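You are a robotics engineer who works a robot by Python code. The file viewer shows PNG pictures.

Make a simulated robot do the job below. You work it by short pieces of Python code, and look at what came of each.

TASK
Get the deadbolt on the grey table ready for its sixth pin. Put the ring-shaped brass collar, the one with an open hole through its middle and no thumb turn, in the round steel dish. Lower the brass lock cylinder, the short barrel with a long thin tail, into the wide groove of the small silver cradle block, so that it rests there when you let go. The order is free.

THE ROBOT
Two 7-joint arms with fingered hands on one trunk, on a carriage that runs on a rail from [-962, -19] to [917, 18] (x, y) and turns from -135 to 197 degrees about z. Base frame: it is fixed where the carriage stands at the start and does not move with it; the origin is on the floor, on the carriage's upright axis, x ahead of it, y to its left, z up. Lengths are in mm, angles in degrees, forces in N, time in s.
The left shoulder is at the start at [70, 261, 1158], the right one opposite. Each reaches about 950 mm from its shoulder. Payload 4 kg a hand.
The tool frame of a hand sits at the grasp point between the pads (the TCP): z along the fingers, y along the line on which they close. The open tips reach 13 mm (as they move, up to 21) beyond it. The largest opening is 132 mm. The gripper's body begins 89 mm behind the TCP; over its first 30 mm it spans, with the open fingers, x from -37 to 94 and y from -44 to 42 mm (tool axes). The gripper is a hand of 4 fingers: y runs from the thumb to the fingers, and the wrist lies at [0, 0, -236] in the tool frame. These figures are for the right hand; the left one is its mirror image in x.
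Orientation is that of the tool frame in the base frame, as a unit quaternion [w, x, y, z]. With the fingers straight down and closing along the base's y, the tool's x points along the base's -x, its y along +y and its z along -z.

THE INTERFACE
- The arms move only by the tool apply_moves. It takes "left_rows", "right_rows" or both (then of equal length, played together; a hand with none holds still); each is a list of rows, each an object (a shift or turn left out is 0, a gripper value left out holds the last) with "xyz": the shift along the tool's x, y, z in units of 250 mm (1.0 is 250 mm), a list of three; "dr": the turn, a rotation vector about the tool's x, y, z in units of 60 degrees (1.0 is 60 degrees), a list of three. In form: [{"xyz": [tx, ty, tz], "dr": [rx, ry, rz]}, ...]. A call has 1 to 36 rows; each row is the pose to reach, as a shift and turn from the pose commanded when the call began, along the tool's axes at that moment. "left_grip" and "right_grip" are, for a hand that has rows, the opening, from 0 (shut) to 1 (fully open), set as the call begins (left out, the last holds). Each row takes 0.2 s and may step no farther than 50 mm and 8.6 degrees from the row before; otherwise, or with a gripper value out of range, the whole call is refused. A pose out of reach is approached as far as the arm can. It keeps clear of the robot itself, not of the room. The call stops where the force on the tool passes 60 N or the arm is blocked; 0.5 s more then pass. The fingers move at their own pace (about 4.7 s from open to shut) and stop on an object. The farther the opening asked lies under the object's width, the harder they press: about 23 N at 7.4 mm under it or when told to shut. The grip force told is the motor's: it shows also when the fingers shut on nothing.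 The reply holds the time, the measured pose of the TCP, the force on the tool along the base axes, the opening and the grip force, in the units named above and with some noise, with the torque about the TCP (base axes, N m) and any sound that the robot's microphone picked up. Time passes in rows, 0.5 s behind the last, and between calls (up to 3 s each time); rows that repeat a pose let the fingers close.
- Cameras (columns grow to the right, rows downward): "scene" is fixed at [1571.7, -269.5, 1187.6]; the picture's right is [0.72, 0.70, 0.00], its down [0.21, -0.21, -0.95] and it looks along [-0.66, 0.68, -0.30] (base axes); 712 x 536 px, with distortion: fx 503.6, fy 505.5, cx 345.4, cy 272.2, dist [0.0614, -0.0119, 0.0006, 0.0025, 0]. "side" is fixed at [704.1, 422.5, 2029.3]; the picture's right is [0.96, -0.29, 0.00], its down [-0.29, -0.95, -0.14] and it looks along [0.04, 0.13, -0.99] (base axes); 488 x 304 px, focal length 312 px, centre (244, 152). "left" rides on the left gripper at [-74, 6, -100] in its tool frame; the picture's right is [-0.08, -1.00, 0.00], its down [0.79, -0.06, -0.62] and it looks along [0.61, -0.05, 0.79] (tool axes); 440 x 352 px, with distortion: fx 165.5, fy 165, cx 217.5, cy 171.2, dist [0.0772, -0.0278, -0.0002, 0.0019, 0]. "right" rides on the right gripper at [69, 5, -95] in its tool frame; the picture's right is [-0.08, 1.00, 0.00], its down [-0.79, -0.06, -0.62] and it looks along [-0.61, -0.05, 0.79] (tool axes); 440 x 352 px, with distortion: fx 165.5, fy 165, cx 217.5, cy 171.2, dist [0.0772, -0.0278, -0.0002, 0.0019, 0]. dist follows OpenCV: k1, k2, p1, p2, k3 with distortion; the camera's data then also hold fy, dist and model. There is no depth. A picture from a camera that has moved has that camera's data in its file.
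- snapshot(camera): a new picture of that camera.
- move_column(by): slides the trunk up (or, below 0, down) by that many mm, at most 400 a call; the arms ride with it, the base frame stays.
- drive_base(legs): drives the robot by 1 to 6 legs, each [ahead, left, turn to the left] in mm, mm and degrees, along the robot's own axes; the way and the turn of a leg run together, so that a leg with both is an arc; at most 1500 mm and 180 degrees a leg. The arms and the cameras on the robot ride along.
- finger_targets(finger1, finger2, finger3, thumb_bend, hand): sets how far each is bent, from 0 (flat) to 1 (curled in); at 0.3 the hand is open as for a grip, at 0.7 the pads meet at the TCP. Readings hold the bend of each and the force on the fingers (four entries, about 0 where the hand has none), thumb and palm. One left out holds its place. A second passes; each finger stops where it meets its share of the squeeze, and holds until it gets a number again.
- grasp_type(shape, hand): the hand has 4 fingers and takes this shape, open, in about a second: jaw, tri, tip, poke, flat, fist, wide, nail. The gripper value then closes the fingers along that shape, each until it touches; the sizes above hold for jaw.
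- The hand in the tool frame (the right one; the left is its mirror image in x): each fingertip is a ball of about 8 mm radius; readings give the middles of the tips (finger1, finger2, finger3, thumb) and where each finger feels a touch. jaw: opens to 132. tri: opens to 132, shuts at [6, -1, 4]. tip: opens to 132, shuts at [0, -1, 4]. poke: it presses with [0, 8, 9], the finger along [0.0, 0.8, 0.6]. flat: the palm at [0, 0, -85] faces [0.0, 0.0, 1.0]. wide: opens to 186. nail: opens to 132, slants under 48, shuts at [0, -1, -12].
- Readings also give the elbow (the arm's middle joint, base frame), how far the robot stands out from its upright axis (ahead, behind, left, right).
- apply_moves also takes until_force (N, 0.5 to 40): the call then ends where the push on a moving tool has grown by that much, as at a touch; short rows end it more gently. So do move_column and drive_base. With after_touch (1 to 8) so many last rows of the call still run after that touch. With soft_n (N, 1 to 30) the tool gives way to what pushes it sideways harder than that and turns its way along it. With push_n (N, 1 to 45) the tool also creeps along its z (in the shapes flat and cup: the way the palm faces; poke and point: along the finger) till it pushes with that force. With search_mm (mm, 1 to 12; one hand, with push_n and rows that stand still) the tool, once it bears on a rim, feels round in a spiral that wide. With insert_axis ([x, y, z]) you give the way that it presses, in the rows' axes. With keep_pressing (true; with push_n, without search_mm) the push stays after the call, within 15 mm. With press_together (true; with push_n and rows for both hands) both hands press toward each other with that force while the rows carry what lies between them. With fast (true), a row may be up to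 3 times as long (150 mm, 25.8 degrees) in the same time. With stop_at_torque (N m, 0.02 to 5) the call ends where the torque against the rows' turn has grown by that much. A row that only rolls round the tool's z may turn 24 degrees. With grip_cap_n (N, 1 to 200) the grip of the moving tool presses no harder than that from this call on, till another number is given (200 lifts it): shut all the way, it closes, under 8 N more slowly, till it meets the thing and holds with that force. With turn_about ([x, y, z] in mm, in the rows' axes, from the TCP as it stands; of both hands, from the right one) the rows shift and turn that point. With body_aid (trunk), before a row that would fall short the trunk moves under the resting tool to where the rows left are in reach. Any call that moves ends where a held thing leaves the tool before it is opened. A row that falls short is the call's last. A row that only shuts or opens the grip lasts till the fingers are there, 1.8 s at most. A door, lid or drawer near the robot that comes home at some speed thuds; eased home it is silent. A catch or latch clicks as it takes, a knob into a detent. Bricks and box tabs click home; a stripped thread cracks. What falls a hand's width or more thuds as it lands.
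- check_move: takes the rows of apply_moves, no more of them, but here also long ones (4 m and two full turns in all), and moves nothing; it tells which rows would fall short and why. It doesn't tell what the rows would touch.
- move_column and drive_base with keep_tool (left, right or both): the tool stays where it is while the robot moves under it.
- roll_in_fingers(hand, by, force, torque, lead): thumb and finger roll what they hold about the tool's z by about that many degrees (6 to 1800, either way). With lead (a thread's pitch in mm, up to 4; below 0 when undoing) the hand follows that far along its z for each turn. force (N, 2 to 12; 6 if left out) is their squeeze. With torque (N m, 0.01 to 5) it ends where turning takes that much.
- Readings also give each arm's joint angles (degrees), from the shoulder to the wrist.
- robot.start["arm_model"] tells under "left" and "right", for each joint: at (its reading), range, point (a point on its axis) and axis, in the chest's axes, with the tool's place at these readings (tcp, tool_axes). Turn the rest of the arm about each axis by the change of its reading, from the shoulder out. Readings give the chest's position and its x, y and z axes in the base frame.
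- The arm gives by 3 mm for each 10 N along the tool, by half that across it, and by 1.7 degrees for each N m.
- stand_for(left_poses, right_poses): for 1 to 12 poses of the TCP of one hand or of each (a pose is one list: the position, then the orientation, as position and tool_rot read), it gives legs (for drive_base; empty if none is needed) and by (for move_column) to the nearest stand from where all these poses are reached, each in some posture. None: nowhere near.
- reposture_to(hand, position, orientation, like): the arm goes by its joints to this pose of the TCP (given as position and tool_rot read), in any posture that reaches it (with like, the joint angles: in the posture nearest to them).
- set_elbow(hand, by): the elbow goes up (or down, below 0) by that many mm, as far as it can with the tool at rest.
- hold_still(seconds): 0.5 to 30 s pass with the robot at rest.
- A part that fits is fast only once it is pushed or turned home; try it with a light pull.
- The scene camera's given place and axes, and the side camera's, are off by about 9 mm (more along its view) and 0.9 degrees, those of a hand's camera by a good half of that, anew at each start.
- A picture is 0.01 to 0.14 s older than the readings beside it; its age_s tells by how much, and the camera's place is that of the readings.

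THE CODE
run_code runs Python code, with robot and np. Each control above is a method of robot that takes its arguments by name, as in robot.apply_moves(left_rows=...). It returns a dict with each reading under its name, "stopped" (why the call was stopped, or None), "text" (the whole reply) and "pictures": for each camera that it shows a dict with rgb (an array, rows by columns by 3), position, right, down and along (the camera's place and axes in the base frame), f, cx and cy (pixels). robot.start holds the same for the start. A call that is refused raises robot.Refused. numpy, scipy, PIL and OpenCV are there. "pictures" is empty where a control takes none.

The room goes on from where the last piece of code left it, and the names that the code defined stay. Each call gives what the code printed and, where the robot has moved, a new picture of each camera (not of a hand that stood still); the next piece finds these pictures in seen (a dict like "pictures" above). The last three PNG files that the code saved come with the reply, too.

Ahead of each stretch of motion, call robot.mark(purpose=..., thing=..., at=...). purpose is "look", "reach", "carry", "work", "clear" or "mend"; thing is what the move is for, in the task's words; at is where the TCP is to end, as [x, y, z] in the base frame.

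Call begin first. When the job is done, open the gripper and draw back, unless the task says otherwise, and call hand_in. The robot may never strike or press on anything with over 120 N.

Request:
begin()

```text
The code runs in /workdir/runs/start0.
t: 0.0
left_position: [340.7, 444.2, 1092.2]
left_tool_rot: [-0.001, -0.001, 1.0, 0.0]
left_force: [0.0, 1.3, 0.6]
left_ft_torque: [-0.01, -0.02, 0.0]
left_width: 132.0
left_grasp_force: 0.2
left_shape: jaw
left_bend: [0.3, 0.3, 0.3, 0.3]
left_finger forces: [0.0, 0.0, 0.1, 0.0, 0.0, 0.0]
left_fingertips: [[-23.0, 74.5, 4.7], [0.0, 74.2, 4.5], [22.9, 73.7, 4.0], [0.6, -76.2, 4.1]]
left_joint angles: [19.5, 104.3, -0.2, 117.5, -68.6, 100.7, -62.9]
left_elbow: [67.6, 622.0, 1257.4]
right_position: [555.5, 49.0, 1093.3]
right_tool_rot: [0.0, 0.0, 1.0, 0.0]
right_force: [-0.4, 0.1, 0.6]
right_ft_torque: [0.0, 0.0, -0.03]
right_width: 131.7
right_grasp_force: 0.0
right_shape: jaw
right_bend: [0.3, 0.3, 0.3, 0.3]
right_finger forces: [0.0, 0.1, 0.1, 0.0, 0.0, 0.1]
right_fingertips: [[23.1, 73.9, 5.0], [0.1, 74.1, 5.2], [-23.8, 74.2, 4.9], [0.1, -75.1, 3.7]]
right_joint angles: [92.7, 1.6, -65.0, 87.2, 91.6, -115.2, -3.5]
right_elbow: [439.7, -241.4, 1186.1]
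trunk travel left (down, up): [-635.0, 305.0]
robot x, y, heading: [-2.7, 0.0, -0.1]
stands out: [1130.0, 1175.0, 699.0, 330.0]
chest position: [-1.0, -1.3, 1158.0]
chest axes: [[1.0, 0.0, 0.0], [0.0, 1.0, 0.0], [0.0, 0.0, 1.0]]
at 0 s; pictures: scene, right, left, side
```

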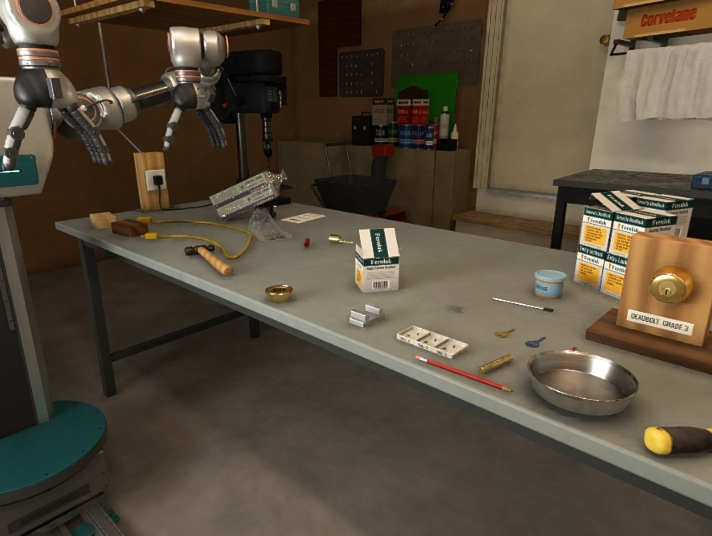

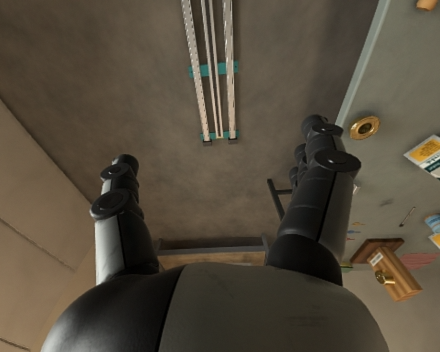

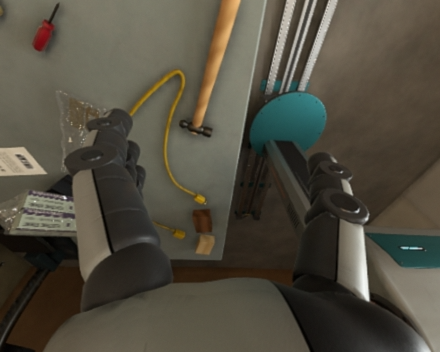

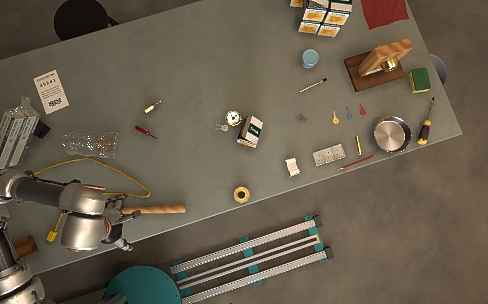

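```python
import numpy as np, cv2
from PIL import Image
S=robot.start
print(S.keys())
for k,p in S['pictures'].items():
    print(k,{a:b for a,b in p.items() if a!='rgb'})
def crop(p,x0,y0,x1,y1,s,fn):
    im=Image.fromarray(p['rgb'] if isinstance(p,dict) else p).crop((x0,y0,x1,y1)).resize(((x1-x0)*s,(y1-y0)*s),Image.BICUBIC); im.save(fn)
crop(S['pictures']['scene'],240,190,480,380,5,'a.png')
crop(S['pictures']['side'],120,70,320,220,6,'b.png')
crop(S['pictures']['side'],270,50,470,200,6,'c.png')
print(S['arm_model'])
```

```text
dict_keys(['stopped', 'text', 't', 'left_position', 'left_tool_rot', 'left_force', 'left_ft_torque', 'left_width', 'left_grasp_force', 'left_shape', 'left_bend', 'left_finger forces', 'left_fingertips', 'left_joint angles', 'left_elbow', 'right_position', 'right_tool_rot', 'right_force', 'right_ft_torque', 'right_width', 'right_grasp_force', 'right_shape', 'right_bend', 'right_finger forces', 'right_fingertips', 'right_joint angles', 'right_elbow', 'trunk travel left (down, up)', 'robot x, y, heading', 'stands out', 'chest position', 'chest axes', 'pictures', 'arm_model'])
scene {'position': array([1571.7, -269.5, 1187.6]), 'right': array([0.7175, 0.6966, 0.    ]), 'down': array([ 0.2076, -0.2139, -0.9545]), 'along': array([-0.6649,  0.6849, -0.2981]), 'f': 503.6, 'cx': 345.4, 'cy': 272.2, 'fy': 505.5, 'dist': array([ 0.0614, -0.0119,  0.0006,  0.0025,  0.    ]), 'model': 'radial', 'age_s': 0.049}
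right {'position': array([ 488. ,   53.8, 1187.8]), 'right': array([ 0.0779,  0.9969, -0.0016]), 'down': array([ 0.785 , -0.0604,  0.6165]), 'along': array([ 0.6146, -0.0492, -0.7873]), 'f': 165.5, 'cx': 217.5, 'cy': 171.2, 'fy': 165.0, 'dist': array([ 0.0772, -0.0278, -0.0002,  0.0019,  0.    ]), 'model': 'radial', 'age_s': 0.036}
left {'position': array([ 414.5,  450.4, 1192.6]), 'right': array([ 0.0796, -0.9968,  0.    ]), 'down': array([-0.7849, -0.0627,  0.6164]), 'along': array([-0.6144, -0.0491, -0.7874]), 'f': 165.5, 'cx': 217.5, 'cy': 171.2, 'fy': 165.0, 'dist': array([ 0.0772, -0.0278, -0.0002,  0.0019,  0.    ]), 'model': 'radial', 'age_s': 0.052}
side {'position': array([ 704.1,  422.5, 2029.3]), 'right': array([ 0.9573, -0.289 ,  0.    ]), 'down': array([-0.2862, -0.9482, -0.1381]), 'along': array([ 0.0399,  0.1322, -0.9904]), 'f': 311.9, 'cx': 244.0, 'cy': 152.0, 'age_s': 0.035}
{'left': {'at': [19.45, 104.3, -0.18, 117.47, -68.58, 100.65, -62.92], 'range': [[-66.0, 170.0], [-23.0, 147.0], [-147.0, 147.0], [2.0, 144.0], [-164.0, 164.0], [-115.0, 115.0], [-172.0, 172.0]], 'point': [[70.0, 187.9, 0.0], [70.0, 261.0, 0.0], [60.8, 369.3, 26.0], [68.9, 622.1, 97.1], [172.9, 601.8, 128.0], [340.1, 443.9, 169.6], [340.2, 443.9, 114.6]], 'axis': [[0.0, -1.0, 0.0], [0.9429, 0.0, 0.3331], [0.0822, -0.969, -0.2329], [0.3197, 0.247, -0.9148], [-0.8754, 0.4464, -0.1855], [0.4542, 0.8909, 0.0001], [-0.0006, 0.0002, 1.0]], 'slides': [False, False, False, False, False, False, False], 'tcp': [340.3, 443.8, -66.7], 'tool_axes': [[-1.0, -0.0011, -0.0006], [-0.0011, 1.0, -0.0002], [0.0006, -0.0002, -1.0]]}, 'right': {'at': [92.66, 1.64, -64.99, 87.19, 91.64, -115.16, -3.5], 'range': [[-66.0, 170.0], [-23.0, 147.0], [-147.0, 147.0], [2.0, 144.0], [-164.0, 164.0], [-115.0, 115.0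], [-172.0, 172.0]], 'point': [[70.0, -187.9, 0.0], [70.0, -261.0, 0.0], [181.6, -264.3, 5.2], [442.2, -243.4, 30.6], [479.3, -150.1, 76.3], [556.4, 48.9, 171.9], [556.4, 48.9, 116.9]], 'axis': [[0.0, -1.0, 0.0], [0.0465, 0.0, -0.9989], [0.9985, -0.0287, 0.0465], [-0.0543, -0.4226, 0.9047], [0.0553, 0.9034, 0.4253], [0.9981, -0.061, -0.0003], [-0.0003, 0.0001, -1.0]], 'slides': [False, False, False, False, False, False, False], 'tcp': [556.3, 48.9, -64.5], 'tool_axes': [[-1.0, -0.0002, 0.0003], [-0.0002, 1.0, 0.0001], [-0.0003, 0.0001, -1.0]]}}
at 0 s; pictures: a.png, b.png, c.png
```

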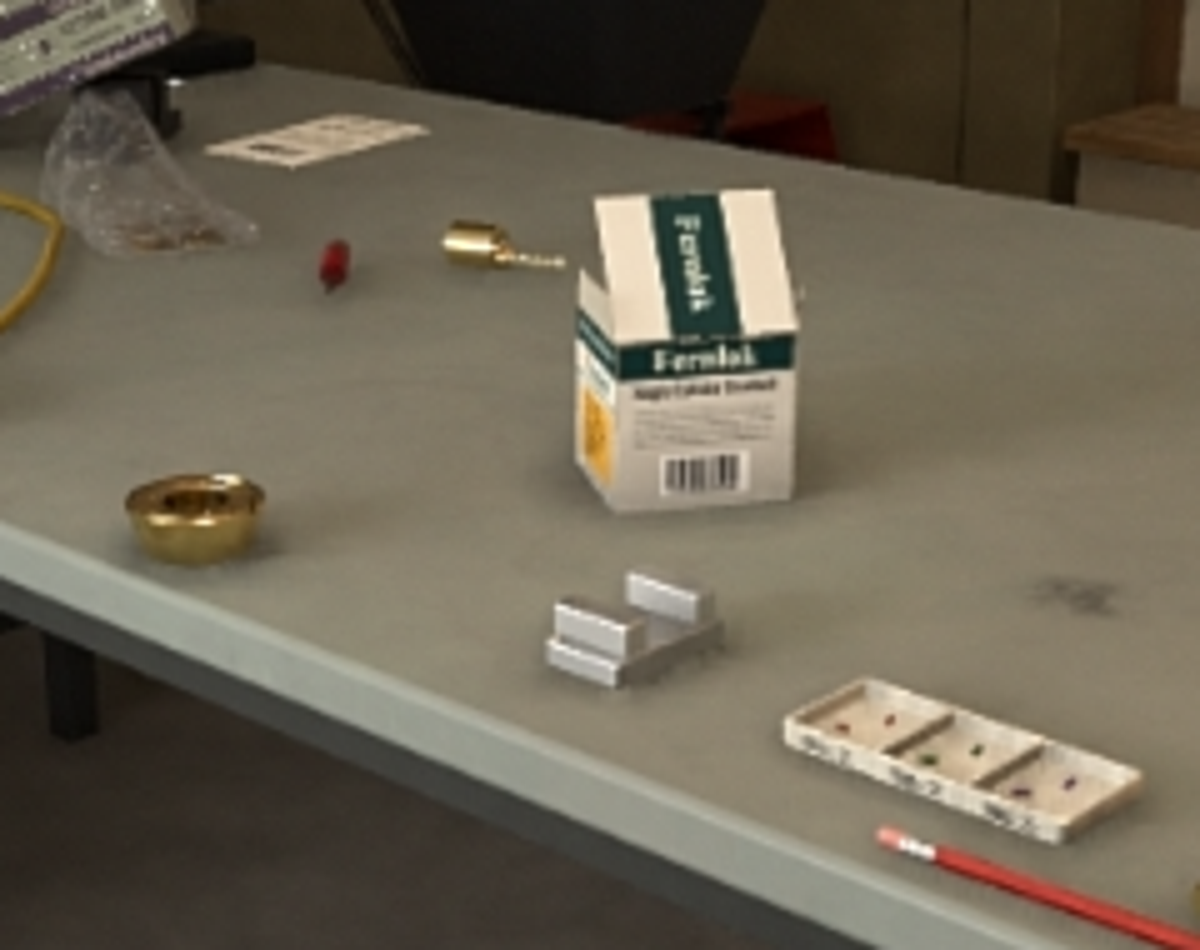

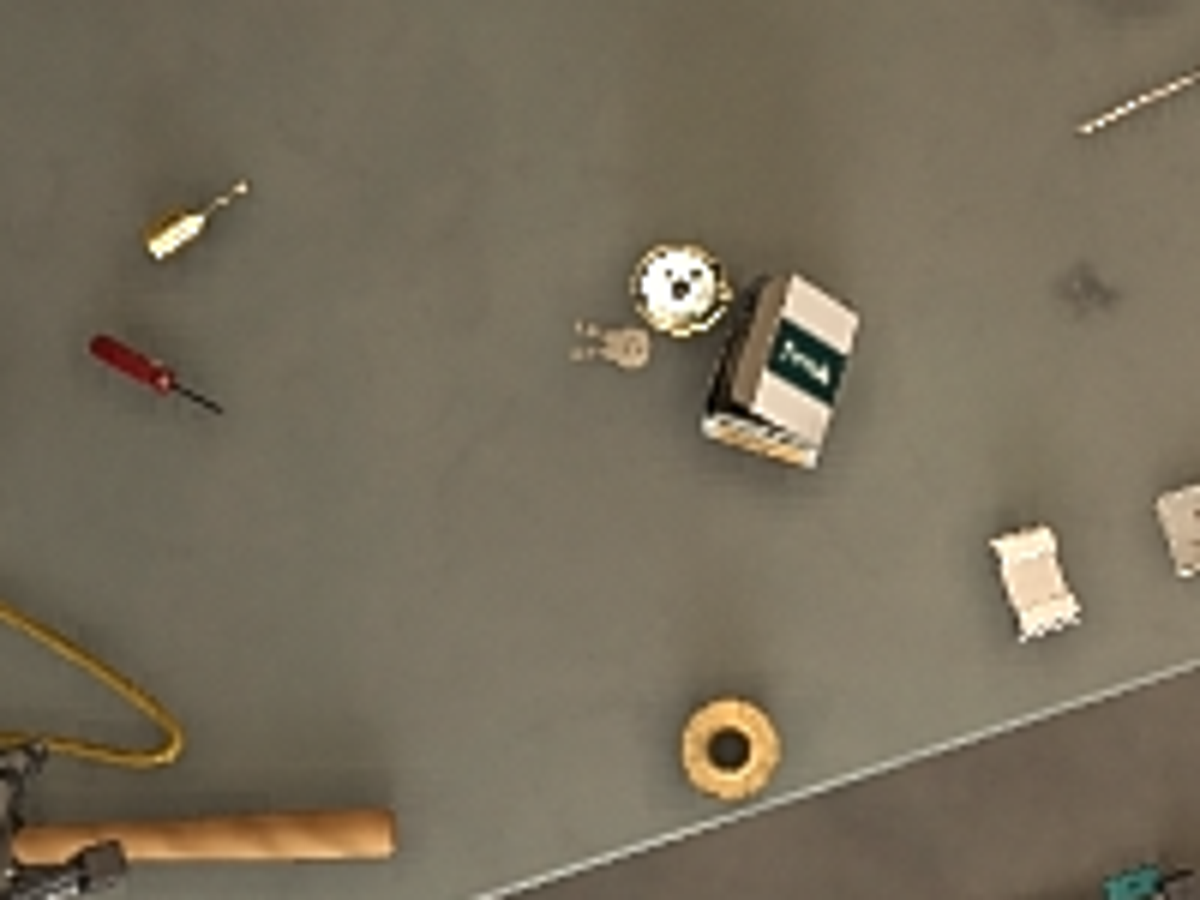

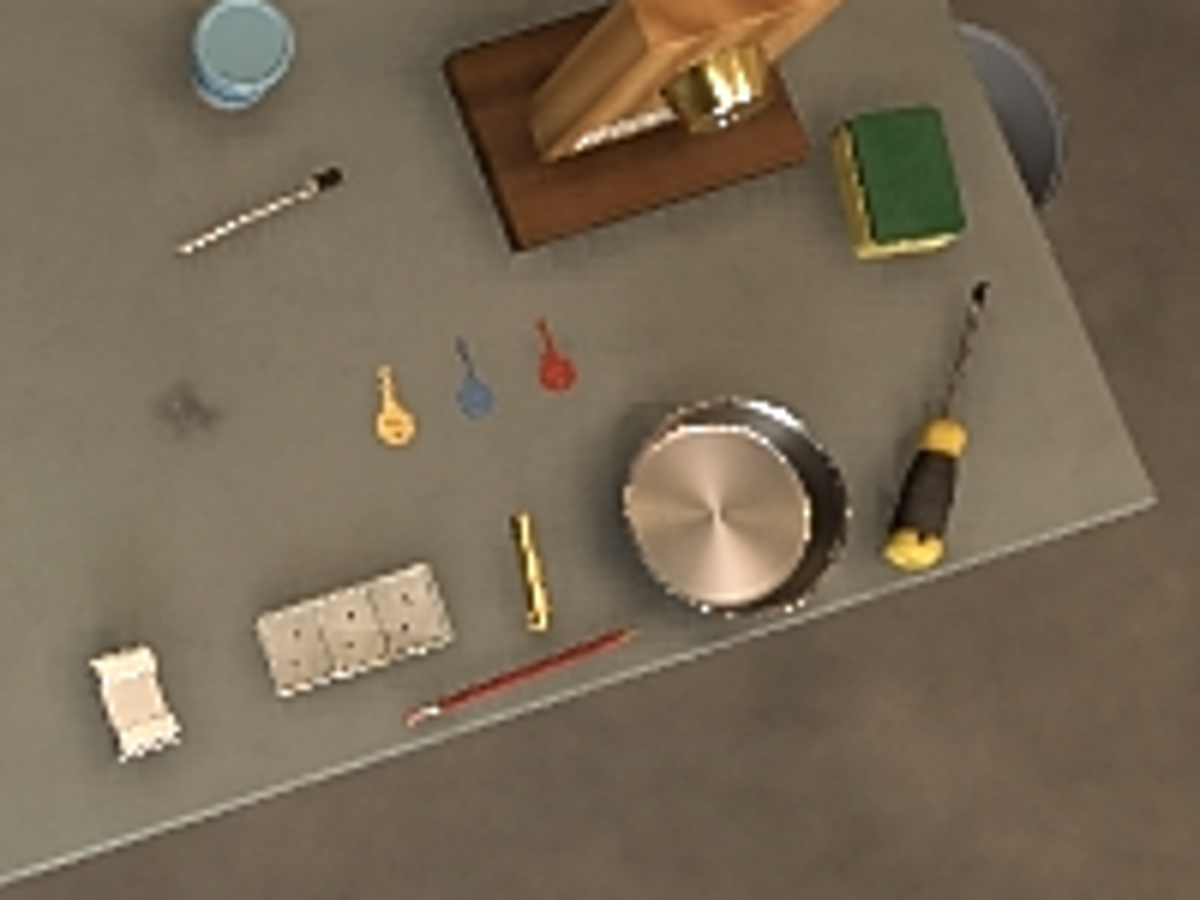

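```python
from scipy.spatial.transform import Rotation as Rot
def Kd(p):
    K=np.array([[p['f'],0,p['cx']],[0,p.get('fy',p['f']),p['cy']],[0,0,1.]])
    return K,np.array(p.get('dist',np.zeros(5)),float)
def Rc(p): return np.array([p['right'],p['down'],p['along']],float).T
def ray(p,u,v):
    K,d=Kd(p)
    x=cv2.undistortPointsIter(np.array([[[u,v]]],float),K,d,None,None,(3,100,1e-9))[0,0]
    r=Rc(p)@np.array([x[0],x[1],1]); return np.array(p['position'],float),r/np.linalg.norm(r)
def onz(p,u,v,z):
    o,r=ray(p,u,v); return o+r*(z-o[2])/r[2]
def proj(p,P):
    K,d=Kd(p); P=np.atleast_2d(np.array(P,float))
    Q=(P-p['position'])@Rc(p)
    return cv2.projectPoints(Q,np.zeros(3),np.zeros(3),K,d)[0][:,0]
def tri(*obs):
    A=np.zeros((3,3));b=np.zeros(3);rs=[]
    for p,u,v in obs:
        o,r=ray(p,u,v);M=np.eye(3)-np.outer(r,r);A+=M;b+=M@o;rs.append((o,M))
    X=np.linalg.solve(A,b)
    return X.round(1),[round(float(np.linalg.norm(M@(X-o))),1) for o,M in rs]
def avg(cam,n=10):
    ps=[robot.snapshot(camera=cam)['pictures'][cam] for i in range(n)]
    p=dict(ps[-1]); p['rgb']=np.mean([q['rgb'].astype(float) for q in ps],0).round().astype(np.uint8)
    for k in ('position','right','down','along'): p[k]=np.mean([q[k] for q in ps],0)
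    return p
P0=S['pictures']
sc=P0['scene'];sd=P0['side'];cr=P0['right'];cl=P0['left']
def A(x,y): return (sc,240+x/5-.5,190+y/5-.5)
def B(x,y): return (sd,120+x/6-.5,70+y/6-.5)
print('collar top',tri(A(196,498),B(731,748)))
print('cyl',tri(A(474,243),B(173,232)))
print('tail tip',tri(A(565,263),B(246,184)))
print('red sd',tri(A(335,258),B(130,362)))
print('cradle',tri(A(635,610),B(1035,582)))
print('pencil end',tri(A(880,836),(sd,270+407/6-.5,50+719/6-.5)))
print('pencil tip',tri((sc,513,391),(sd,270+637/6-.5,50+632/6-.5)))
print('stain',tri(A(1078,596),B(1088,290)))
print('dish',tri((sc,582,372),(sd,392.5,134)))
crop(cr,320,80,440,200,8,'a.png')
crop(sc,315,220,365,260,20,'b.png')
crop(sc,340,295,395,335,20,'c.png')
```

```text
collar top (array([691.1, 424.6, 799.7]), [7.4, 7.4])
cyl (array([429.8, 864.4, 802.7]), [7.0, 7.0])
tail tip (array([485.8, 888. , 794.5]), [4.2, 4.2])
red sd (array([378.9, 787.8, 797.1]), [6.8, 6.8])
cradle (array([917.1, 474. , 792.8]), [3.8, 3.8])
pencil end (array([1091.8,  411.2,  772.9]), [3.9, 3.9])
pencil tip (array([1265.2,  424.8,  769.7]), [0.5, 0.5])
stain (array([1017.3,  656.2,  775.7]), [3.1, 3.1])
dish (array([1341.2,  484.3,  809.3]), [1.1, 1.1])
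at 0 s; pictures: a.png, b.png, c.png
```

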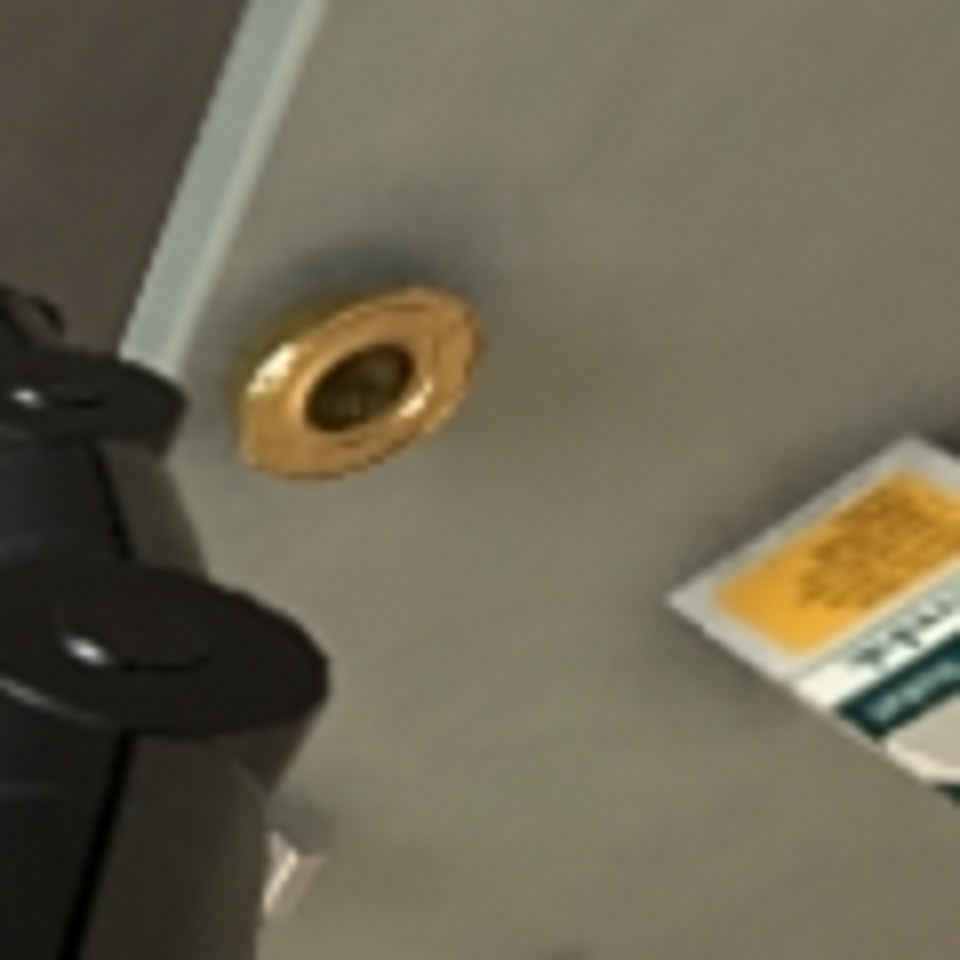

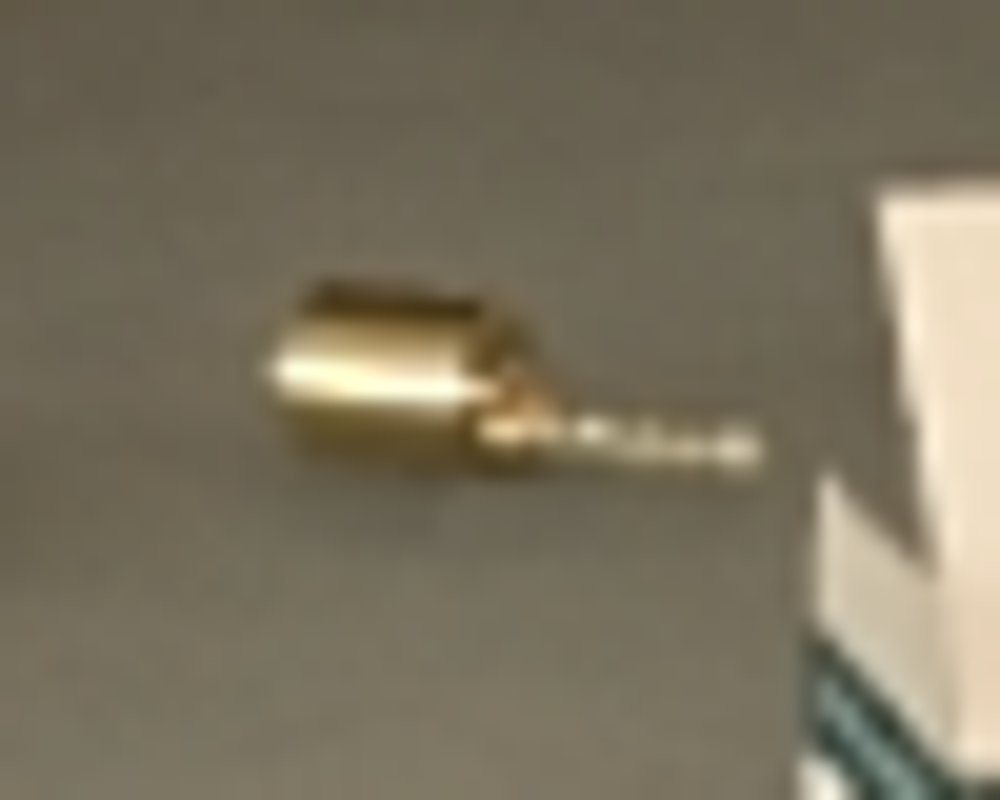

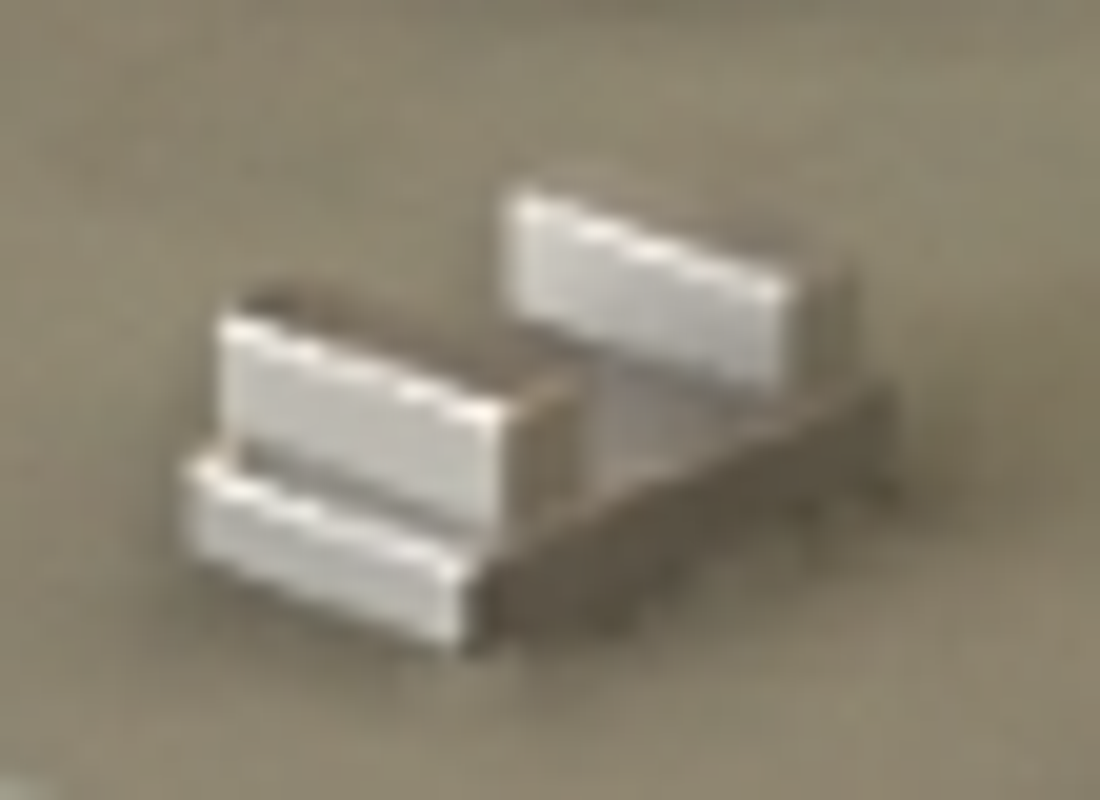

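```python
sc=avg('scene',8);sd=avg('side',8);cl=avg('left',8);cr=avg('right',8)
crop(sc,0,0,260,290,4,'a.png')
crop(cl,0,0,440,352,3,'b.png')
crop(sd,0,50,260,304,4,'c.png')
print(robot.snapshot(camera='left')['text'])
```

```text
taken
at 0 s; pictures: a.png, b.png, c.png
```

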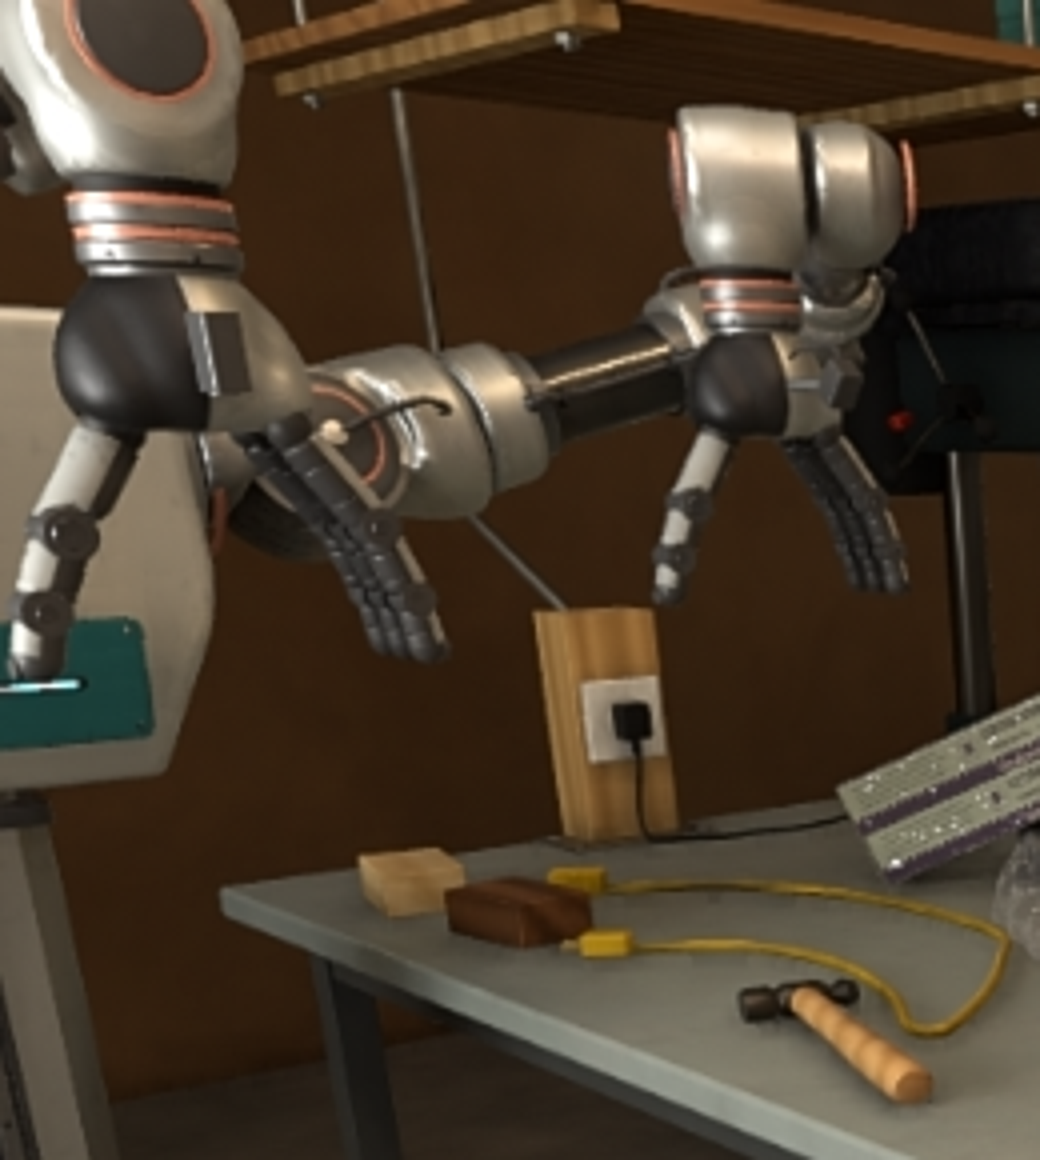

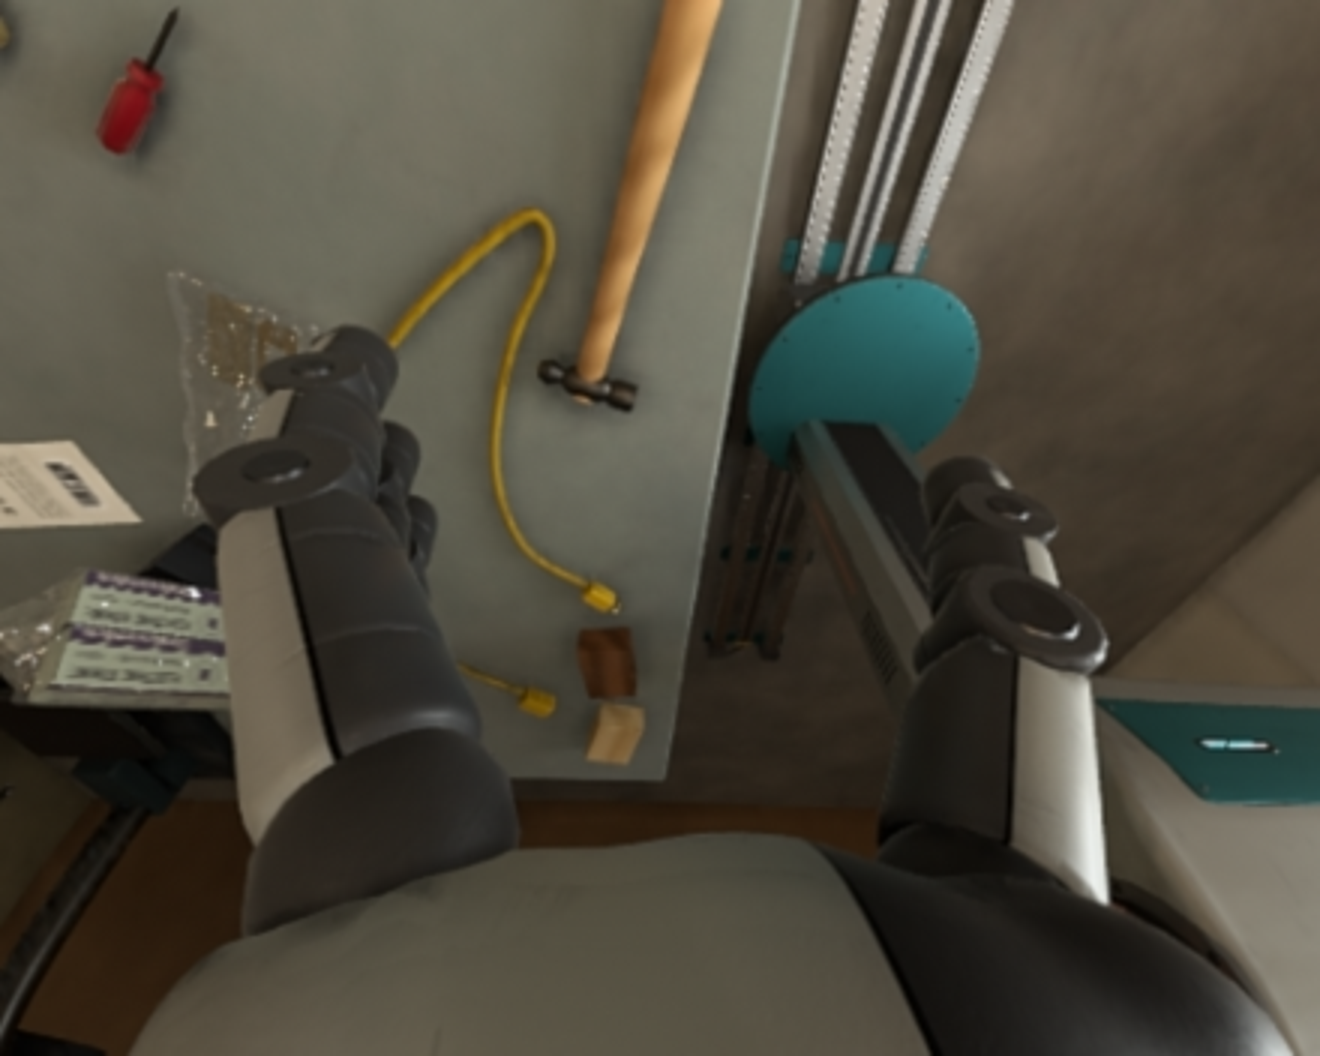

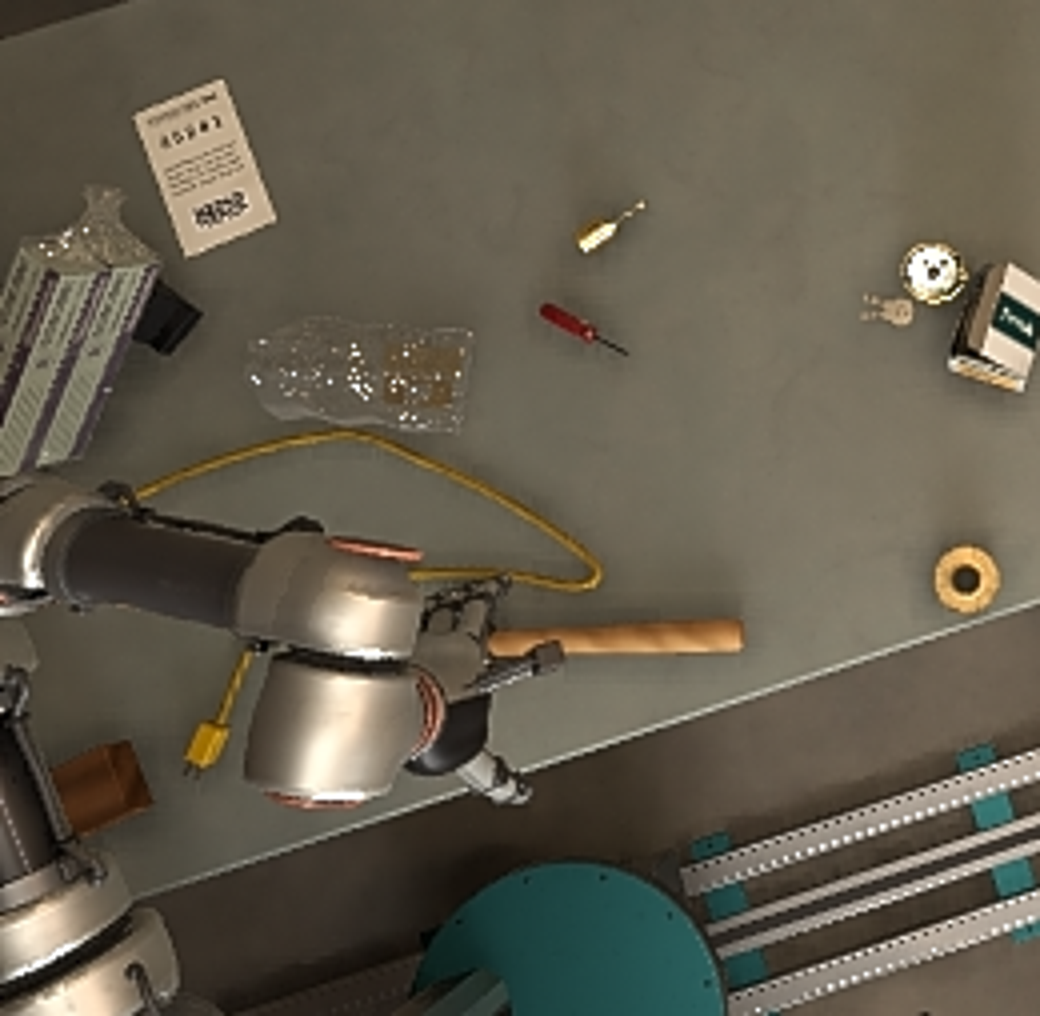

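```python
from scipy.optimize import least_squares
def Rq(q): return Rot.from_quat([q[1],q[2],q[3],q[0]]).as_matrix()
def qR(R):
    q=Rot.from_matrix(R).as_quat(); return [q[3],q[0],q[1],q[2]]
def tips(r,h): return np.array(r[h+'_position'])+np.array(r[h+'_fingertips'])@Rq(r[h+'_tool_rot']).T
for n,p in (('scene',sc),('side',sd),('left',cl),('right',cr)): p['name']=n
def O(p,x0,y0,s): return lambda x,y,sg=0.6:(p,x0+x/s-.5,y0+y/s-.5,sg)
A=O(sc,240,190,5);B=O(sd,120,70,6);C=O(sd,270,50,6);A2=O(sc,0,0,4);L0=O(cl,0,0,3);B2=O(sd,0,50,4);R0=O(cr,320,80,8)
tl=tips(S,'left');tr=tips(S,'right')
PTS={
'collar':dict(o=[A(196,496),B(731,748),R0(360,385)]),
'cyl':dict(o=[A(474,243),B(173,232)],h=(15,2)),
'tail':dict(o=[A(565,263),B(246,184)]),
'sdtip':dict(o=[A(327,293,1),B(222,411),L0(177,9)],h=(2,2)),
'sdhandle':dict(o=[A(335,260,1),B(130,363),L0(130,106,1)],h=(9,3)),
'penend':dict(o=[A(880,834),C(407,719)],h=(4,1)),
'pentip':dict(o=[(sc,512.5,390.5,1),C(637,632)],h=(4,1)),
'stain':dict(o=[A(1078,596,1),B(1088,290,1)],h=(0,.3)),
'card1':dict(o=[A(293,167),B2(276,221),L0(72,441)],h=(0.5,.5)),
'card2':dict(o=[A(205,151),B2(186,258),L0(141,521)],h=(0.5,.5)),
'card3':dict(o=[A(432,129),B2(222,79)],h=(0.5,.5)),
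'card4':dict(o=[A(340,114),B2(134,115)],h=(0.5,.5)),
'plug1':dict(o=[A2(606,943),B2(205,745),L0(599,597)]),
'plug2':dict(o=[A2(578,880),L0(538,703)]),
'hamend':dict(o=[A2(914,1085),B2(743,635)]),
'hamball':dict(o=[A2(846,992),L0(550,372)]),
'corner':dict(o=[A2(221,890),L0(664,779)],h=(0,1)),
'boxc':dict(o=[A(577,462,1),R0(667,600),B(703,432,1.5)],h=(0,1)),
'lthumb':dict(o=[A2(668,592,.7),B2(521,793,.7)],X=tl[3]),
'lf1':dict(o=[A2(897,582,.7),B2(502,585,1)],X=tl[0]),
'rf3':dict(o=[A2(431,646,.7)],X=tr[2]),
'rthumb':dict(o=[A2(36,664,1)],X=tr[3]),
}
CAMS=['scene','side','left','right']
def corr(p,c):
    q=dict(p);R=Rc(p);q['position']=np.array(p['position'])+R@c[:3]
    R2=R@Rot.from_rotvec(np.radians(c[3:6])).as_matrix()
    q['right'],q['down'],q['along']=R2.T
    return q
def BA(PTS,zprior=(775,30),verbose=True):
    names=list(PTS)
    X0=[]
    for n in names:
        d=PTS[n]
        X0.append(d['X'] if 'X' in d else (tri(*[o[:3] for o in d['o']])[0] if len(d['o'])>1 else onz(*d['o'][0][:3],775)))
    x0=np.r_[np.zeros(24),775,np.ravel(X0)]
    def res(x,show=False):
        c=dict(zip(CAMS,x[:24].reshape(4,6)));zt=x[24];X=x[25:].reshape(-1,3);r=[(zt-zprior[0])/zprior[1]]
        for k in CAMS:
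            s=1 if k in('scene','side') else .55
            r+=list(c[k]/(s*np.array([5,5,8,.55,.55,.55])))
        for n,Xi in zip(names,X):
            d=PTS[n];es=[]
            for p,u,v,sg in d['o']:
                e=(proj(corr(p,c[p['name']]),Xi)[0]-[u,v]);r+=list(e/sg);es.append((p['name'],e.round(1).tolist()))
            if 'h' in d:r.append((Xi[2]-zt-d['h'][0])/d['h'][1])
            if 'X' in d:r+=list((Xi-d['X'])/d.get('sX',1.5))
            if show:print(n,Xi.round(1),es)
        return np.array(r)
    s=least_squares(res,x0,loss='soft_l1',x_scale='jac')
    if verbose:res(s.x,True)
    c=dict(zip(CAMS,s.x[:24].reshape(4,6)))
    cov=np.linalg.inv(s.jac.T@s.jac)
    print({k:v.round(2).tolist() for k,v in c.items()},'zt',s.x[24].round(1),'+-',np.sqrt(cov[24,24]).round(1))
    return c,s.x[24],dict(zip(names,s.x[25:].reshape(-1,3)))
CC,ZT,XX=BA(PTS)
scc=corr(sc,CC['scene']);sdc=corr(sd,CC['side'])
A3=O(scc,340,295,20)
def oz(o,z): return onz(o[0],o[1],o[2],z).round(1)
print('cradle base bottom',oz(A3(195,555),ZT),oz(A3(462,652),ZT),oz(A3(900,470),ZT))
for h in (10,11,12): print('base top',h,oz(A3(187,462),ZT+h),oz(A3(462,567),ZT+h),oz(A3(895,385),ZT+h))
for h in (24,26,28): print('wall top',h,oz(A3(222,315),ZT+h),oz(A3(505,408),ZT+h),oz(A3(580,372),ZT+h),oz(A3(508,195),ZT+h),oz(A3(790,283),ZT+h),oz(A3(858,255),ZT+h))
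Bc=O(sdc,120,70,6);Cc=O(sdc,270,50,6)
print('cradle side',[oz(Bc(*q),ZT+11) for q in ((990,541),(1050,523),(1081,620),(1021,641))])
print('collar',[oz(Bc(*q),XX['collar'][2]) for q in ((681,748),(781,748),(731,698),(731,799))])
print('dish floor',[oz(Cc(*q),ZT+2) for q in ((716,515),(625,512),(810,516))],'rim',[oz(Cc(*q),ZT+35) for q in ((622,505),(850,508),(736,397),(736,617))])
```

```text
collar [695.4 418.7 784.5] [('scene', [-0.3, 0.5]), ('side', [-1.1, -0.1]), ('right', [0.2, 1.1])]
cyl [434.9 866.1 778. ] [('scene', [0.3, 0.0]), ('side', [-0.2, 0.4])]
tail [492.5 889.4 770.3] [('scene', [-0.2, 0.0]), ('side', [0.1, -0.2])]
sdtip [434.  738.8 766.3] [('scene', [0.8, 1.1]), ('side', [0.2, 0.1]), ('left', [-0.0, 0.2])]
sdhandle [383.8 787.7 771.7] [('scene', [-0.1, 0.3]), ('side', [0.3, 0.2]), ('left', [-0.5, 0.4])]
penend [1103.8  396.2  766.6] [('scene', [0.1, -0.2]), ('side', [0.0, 0.3])]
pentip [1277.3  407.6  766.6] [('scene', [-0.5, -0.2]), ('side', [0.5, -0.3])]
stain [1029.9  644.2  762.8] [('scene', [0.2, -0.3]), ('side', [-0.0, 0.4])]
card1 [117.4 984.7 763.3] [('scene', [-0.0, -0.4]), ('side', [-0.3, 0.0]), ('left', [0.1, -0.3])]
card2 [ 20.  974.  763.3] [('scene', [-0.7, -0.4]), ('side', [-0.1, -0.2]), ('left', [-0.1, -0.5])]
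card3 [  99.  1152.6  763.3] [('scene', [-0.0, -0.1]), ('side', [0.0, -0.0])]
card4 [   1.3 1140.3  763.4] [('scene', [0.2, 0.2]), ('side', [-0.1, 0.1])]
plug1 [-62.6 483.6 772.5] [('scene', [0.0, 0.1]), ('side', [0.2, -0.1]), ('left', [0.0, 0.5])]
plug2 [-296.4  572.3  778.8] [('scene', [-0.0, -0.0]), ('left', [-0.0, -0.0])]
hamend [471.  430.6 777.1] [('scene', [-0.1, -0.0]), ('side', [0.1, -0.2])]
hamball [232.8 529.  776.2] [('scene', [-0.1, 0.0]), ('left', [-0.1, -0.1])]
corner [-570.7  352.6  762.7] [('scene', [0.2, -0.1]), ('left', [0.5, 0.3])]
boxc [793.7 580.6 763.7] [('scene', [1.6, 8.1]), ('right', [0.0, -1.4]), ('side', [14.8, 7.6])]
lthumb [ 340.4  367.1 1087.8] [('scene', [0.1, -0.1]), ('side', [-0.3, -0.3])]
lf1 [ 363.8  518.4 1087.4] [('scene', [-0.0, 0.0]), ('side', [-0.5, -0.3])]
rf3 [ 579.4  123.5 1088.3] [('scene', [-0.1, -0.0])]
rthumb [ 555.4  -26.3 1089.4] [('scene', [0.1, -0.2])]
{'scene': [-0.95, 2.0, 1.59, -0.75, 0.38, 0.37], 'side': [-1.79, 0.04, -7.13, -0.49, 0.5, 0.32], 'left': [-2.13, 1.43, -2.06, -0.64, 0.03, 0.04], 'right': [2.72, 0.39, -3.54, 0.04, 0.96, -0.07]} zt 762.8 +- 2.8
cradle base bottom [911.8 429.2 762.8] [948.1 430.2 762.8] [950.9 496.3 762.8]
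base top 10 [910.6 429.3 772.8] [949.1 429.  772.8] [950.9 495.1 772.8]
base top 11 [912.2 427.6 773.8] [950.6 427.3 773.8] [952.4 493.3 773.8]
base top 12 [913.8 426.  774.8] [952.1 425.6 774.8] [953.9 491.4 774.8]
wall top 24 [909.5 435.9 786.8] [947.1 437.6 786.8] [946.4 449.8 786.8] [908.9 481.1 786.8] [946.6 482.8 786.8] [946.9 493.5 786.8]
wall top 26 [912.8 432.4 788.8] [950.2 434.1 788.8] [949.5 446.2 788.8] [912.2 477.3 788.8] [949.8 479.  788.8] [950.  489.7 788.8]
wall top 28 [916.1 428.8 790.8] [953.3 430.5 790.8] [952.7 442.6 790.8] [915.6 473.6 790.8] [952.9 475.2 790.8] [953.1 485.9 790.8]
cradle side [array([908.7, 498.2, 773.8]), array([951.5, 497.8, 773.8]), array([950.8, 429.1, 773.8]), array([907.5, 427.6, 773.8])]
collar [array([668.1, 426.9, 784.5]), array([731.4, 407.3, 784.5]), array([709.4, 448.6, 784.5]), array([689.9, 385.2, 784.5])]
dish floor [array([1356.6,  467.4,  764.8]), array([1296.9,  488. ,  764.8]), array([1418.8,  447.6,  764.8])] rim [array([1281.2,  491.4,  797.8]), array([1428.1,  444.1,  797.8]), array([1381.4,  538.7,  797.8]), array([1327.9,  397.2,  797.8])]
at 0 s; pictures: none, as the robot has not moved
```

```python
PTS.pop('boxc')
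CC,ZT,XX=BA(PTS,verbose=False)
print({k:XX[k].round(1) for k in('collar','cyl','tail')})
RD=np.diag([-1.,1,-1])
def Ry(yaw): return Rot.from_euler('z',yaw,degrees=True).as_matrix()@RD
def pose(p,yaw): return [float(a) for a in list(p)+qR(Ry(yaw))]
pc=[pose((435,866,790),22),pose((435,866,900),22)]
pk=[pose((930,462,800),1),pose((930,462,900),1)]
pl=[pose((697,418,785),0),pose((697,418,880),0)]
pd=[pose((1356,467,790),0),pose((1356,467,880),0)]
for n,ps in (('cyl',pc),('cyl+cradle',pc+pk),('3',pc+pk+pl),('all',pc+pk+pl+pd),('k,l,d',pk+pl+pd),('dish',pd)):
    r=robot.stand_for(left_poses=ps);print(n,r if r is None else r.get('text',r))
AM=S['arm_model']['left']
def FK(q,AM=AM):
    R=np.eye(3);t=np.zeros(3);pts=[]
    for a,p,q0,qi in zip(AM['axis'],AM['point'],AM['at'],q):
        p=np.array(p);pts.append(R@p+t)
        Ri=Rot.from_rotvec(np.array(a)*np.radians(qi-q0)).as_matrix()
        t=R@(p-Ri@p)+t;R=R@Ri
    return R@np.array(AM['tcp'])+t,R@np.array(AM['tool_axes']).T,np.array(pts)
rg=np.array(AM['range'])
def IK(p,R,chest,q0):
    def f(q):
        t,Rr,_=FK(q);m=(q-rg.mean(1))/(rg[:,1]-rg[:,0])*2
        return np.r_[t+chest-p,np.degrees(Rot.from_matrix(Rr.T@R).as_rotvec())*5,(q-q0)*.003,m**6*1]
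    s=least_squares(f,np.clip(q0,rg[:,0]+.1,rg[:,1]-.1),bounds=(rg[:,0],rg[:,1]))
    return s.x,np.linalg.norm(s.fun[:6]),FK(s.x)[2][3]+chest
for xc,dz in ((250,0),(330,0),(330,80),(400,0)):
    q=np.array(AM['at']);print(xc,dz)
    for p,y in (((435,866,900),22),((435,866,790),22),((680,500,900),10),((930,462,800),1),((697,418,785),0)):
        q,e,el=IK(np.array(p),Ry(y),np.array([xc,xc*.02,1158+dz]),q);print('  ',p,q.round(0),round(e,1),el.round(0))
```

```text
{'scene': [-0.33, 1.26, 2.18, -0.8, 0.33, 0.4], 'side': [-0.9, 0.38, -5.59, -0.45, 0.38, 0.24], 'left': [-2.52, 1.78, -0.47, -0.69, 0.06, 0.02], 'right': [2.73, 2.09, -4.85, -0.14, 0.71, 0.22]} zt 760.9 +- 2.8
{'collar': array([697.8, 417.1, 785.8]), 'cyl': array([432.8, 867.1, 776.3]), 'tail': array([490.5, 890.3, 768.9])}
cyl legs: [[314.7, 6.2, 0.0]]
by: -100.0
cyl+cradle legs: [[355.6, 7.0, 0.0]]
by: 0.0
3 legs: [[355.6, 7.0, 0.0]]
by: 0.0
all legs: None
by: None
k,l,d legs: [[696.9, 13.8, 0.0], [0.0, 0.0, -15.0]]
by: 0.0
dish legs: [[771.9, 15.2, 0.0]]
by: 0.0
250 0
   (435, 866, 900) [  50.  113.  -86.   61.  -59.   70. -125.] 0.0 [ 232.  621. 1236.]
   (435, 866, 790) [  50.  105. -103.   58.  -48.   56. -130.] 0.0 [ 265.  634. 1195.]
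   (680, 500, 900) [ 83.  86. -86. 104. -91.  87. -62.] 0.0 [ 377.  635. 1153.]
   (930, 462, 800) [ 79.  43. -91.  44. -90.  78. -88.] 0.0 [ 607.  500. 1102.]
   (697, 418, 785) [  72.   74.  -90.  105. -100.   74.  -58.] 0.0 [ 447.  615. 1116.]
330 0
   (435, 866, 900) [  66.  121.  -95.   64.  -67.   73. -129.] 0.0 [ 249.  604. 1222.]
   (435, 866, 790) [  86.  116. -116.   59.  -72.   66. -130.] 0.0 [ 259.  614. 1153.]
   (680, 500, 900) [ 76.  98. -81. 117. -91.  85. -61.] 0.0 [ 381.  641. 1168.]
   (930, 462, 800) [ 77.  57. -90.  69. -93.  78. -77.] 0.0 [ 622.  564. 1108.]
   (697, 418, 785) [  66.   83.  -88.  118. -103.   72.  -53.] 0.0 [ 469.  634. 1129.]
330 80
   (435, 866, 900) [  72.  116. -110.   62.  -63.   63. -131.] 0.0 [ 265.  614. 1272.]
   (435, 866, 790) [  43.  101. -123.   60.  -15.   40. -152.] 0.0 [ 356.  638. 1261.]
   (680, 500, 900) [ 63.  95. -82. 115. -96.  72. -59.] 0.0 [ 399.  641. 1243.]
   (930, 462, 800) [ 67.  54. -86.  63. -96.  71. -79.] 0.0 [ 628.  549. 1145.]
   (697, 418, 785) [  54.   78.  -87.  112. -110.   64.  -52.] 0.0 [ 489.  626. 1177.]
400 0
   (435, 866, 900) [  74.  127.  -99.   64.  -72.   76. -135.] 0.0 [ 275.  584. 1208.]
   (435, 866, 790) [  96.  125. -114.   59.  -83.   72. -135.] 0.0 [ 280.  589. 1125.]
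   (680, 500, 900) [ 71. 110. -80. 127. -90.  80. -62.] 0.0 [ 380.  630. 1194.]
   (930, 462, 800) [ 74.  67. -88.  86. -95.  77. -70.] 0.0 [ 638.  600. 1112.]
   (697, 418, 785) [  60.   92.  -87.  129. -107.   69.  -49.] 0.0 [ 488.  642. 1150.]
at 0 s; pictures: scene, side
```

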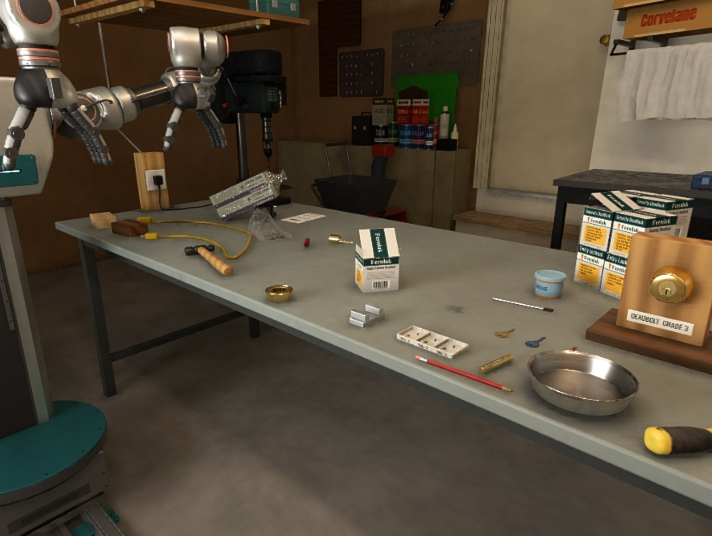

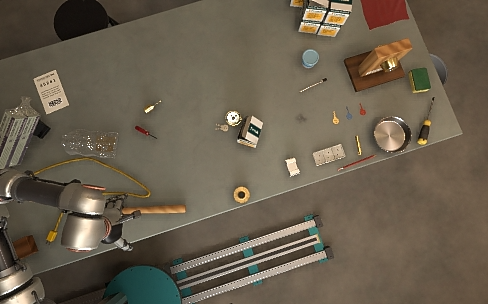

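```python
def show(r,h='left'):
    print('stopped:',r['stopped'],'t',r['t'])
    for k in('position','tool_rot','force','ft_torque','width','grasp_force','shape','bend','finger forces','fingertips','joint angles','elbow'):print(' ',k,r.get(h+'_'+k))
    print('  base',r['robot x, y, heading'],r['chest position'])
    ex=[k for k in r if k not in S]
    print({k:r[k] for k in ex})
robot.mark(purpose='reach',thing='brass lock cylinder',at=[433,867,785])
r=robot.drive_base(legs=[[340,6.7,0]]);show(r)
l1=avg('left',6);l1['name']='left';r1=r
crop(l1,0,0,440,352,3,'a.png')
```

```text
stopped: None t 2.1
  position [684.9, 448.6, 1090.7]
  tool_rot [-0.001, 0.002, 1.0, -0.001]
  force [0.1, -0.1, 0.7]
  ft_torque [-0.03, 0.04, -0.03]
  width 132.0
  grasp_force 0.1
  shape jaw
  bend [0.3, 0.3, 0.3, 0.3]
  finger forces [0.0, 0.1, 0.0, 0.1, 0.0, 0.1]
  fingertips [[-23.0, 74.5, 4.7], [0.0, 74.2, 4.5], [22.9, 73.7, 4.0], [0.6, -76.2, 4.1]]
  joint angles [19.3, 104.3, -0.1, 117.4, -68.5, 100.6, -63.0]
  elbow [412.1, 627.0, 1255.7]
  base [344.9, 10.6, -0.5] [343.4, 6.5, 1157.5]
{}
at 2 s; pictures: scene, right, left, side, a.png
```

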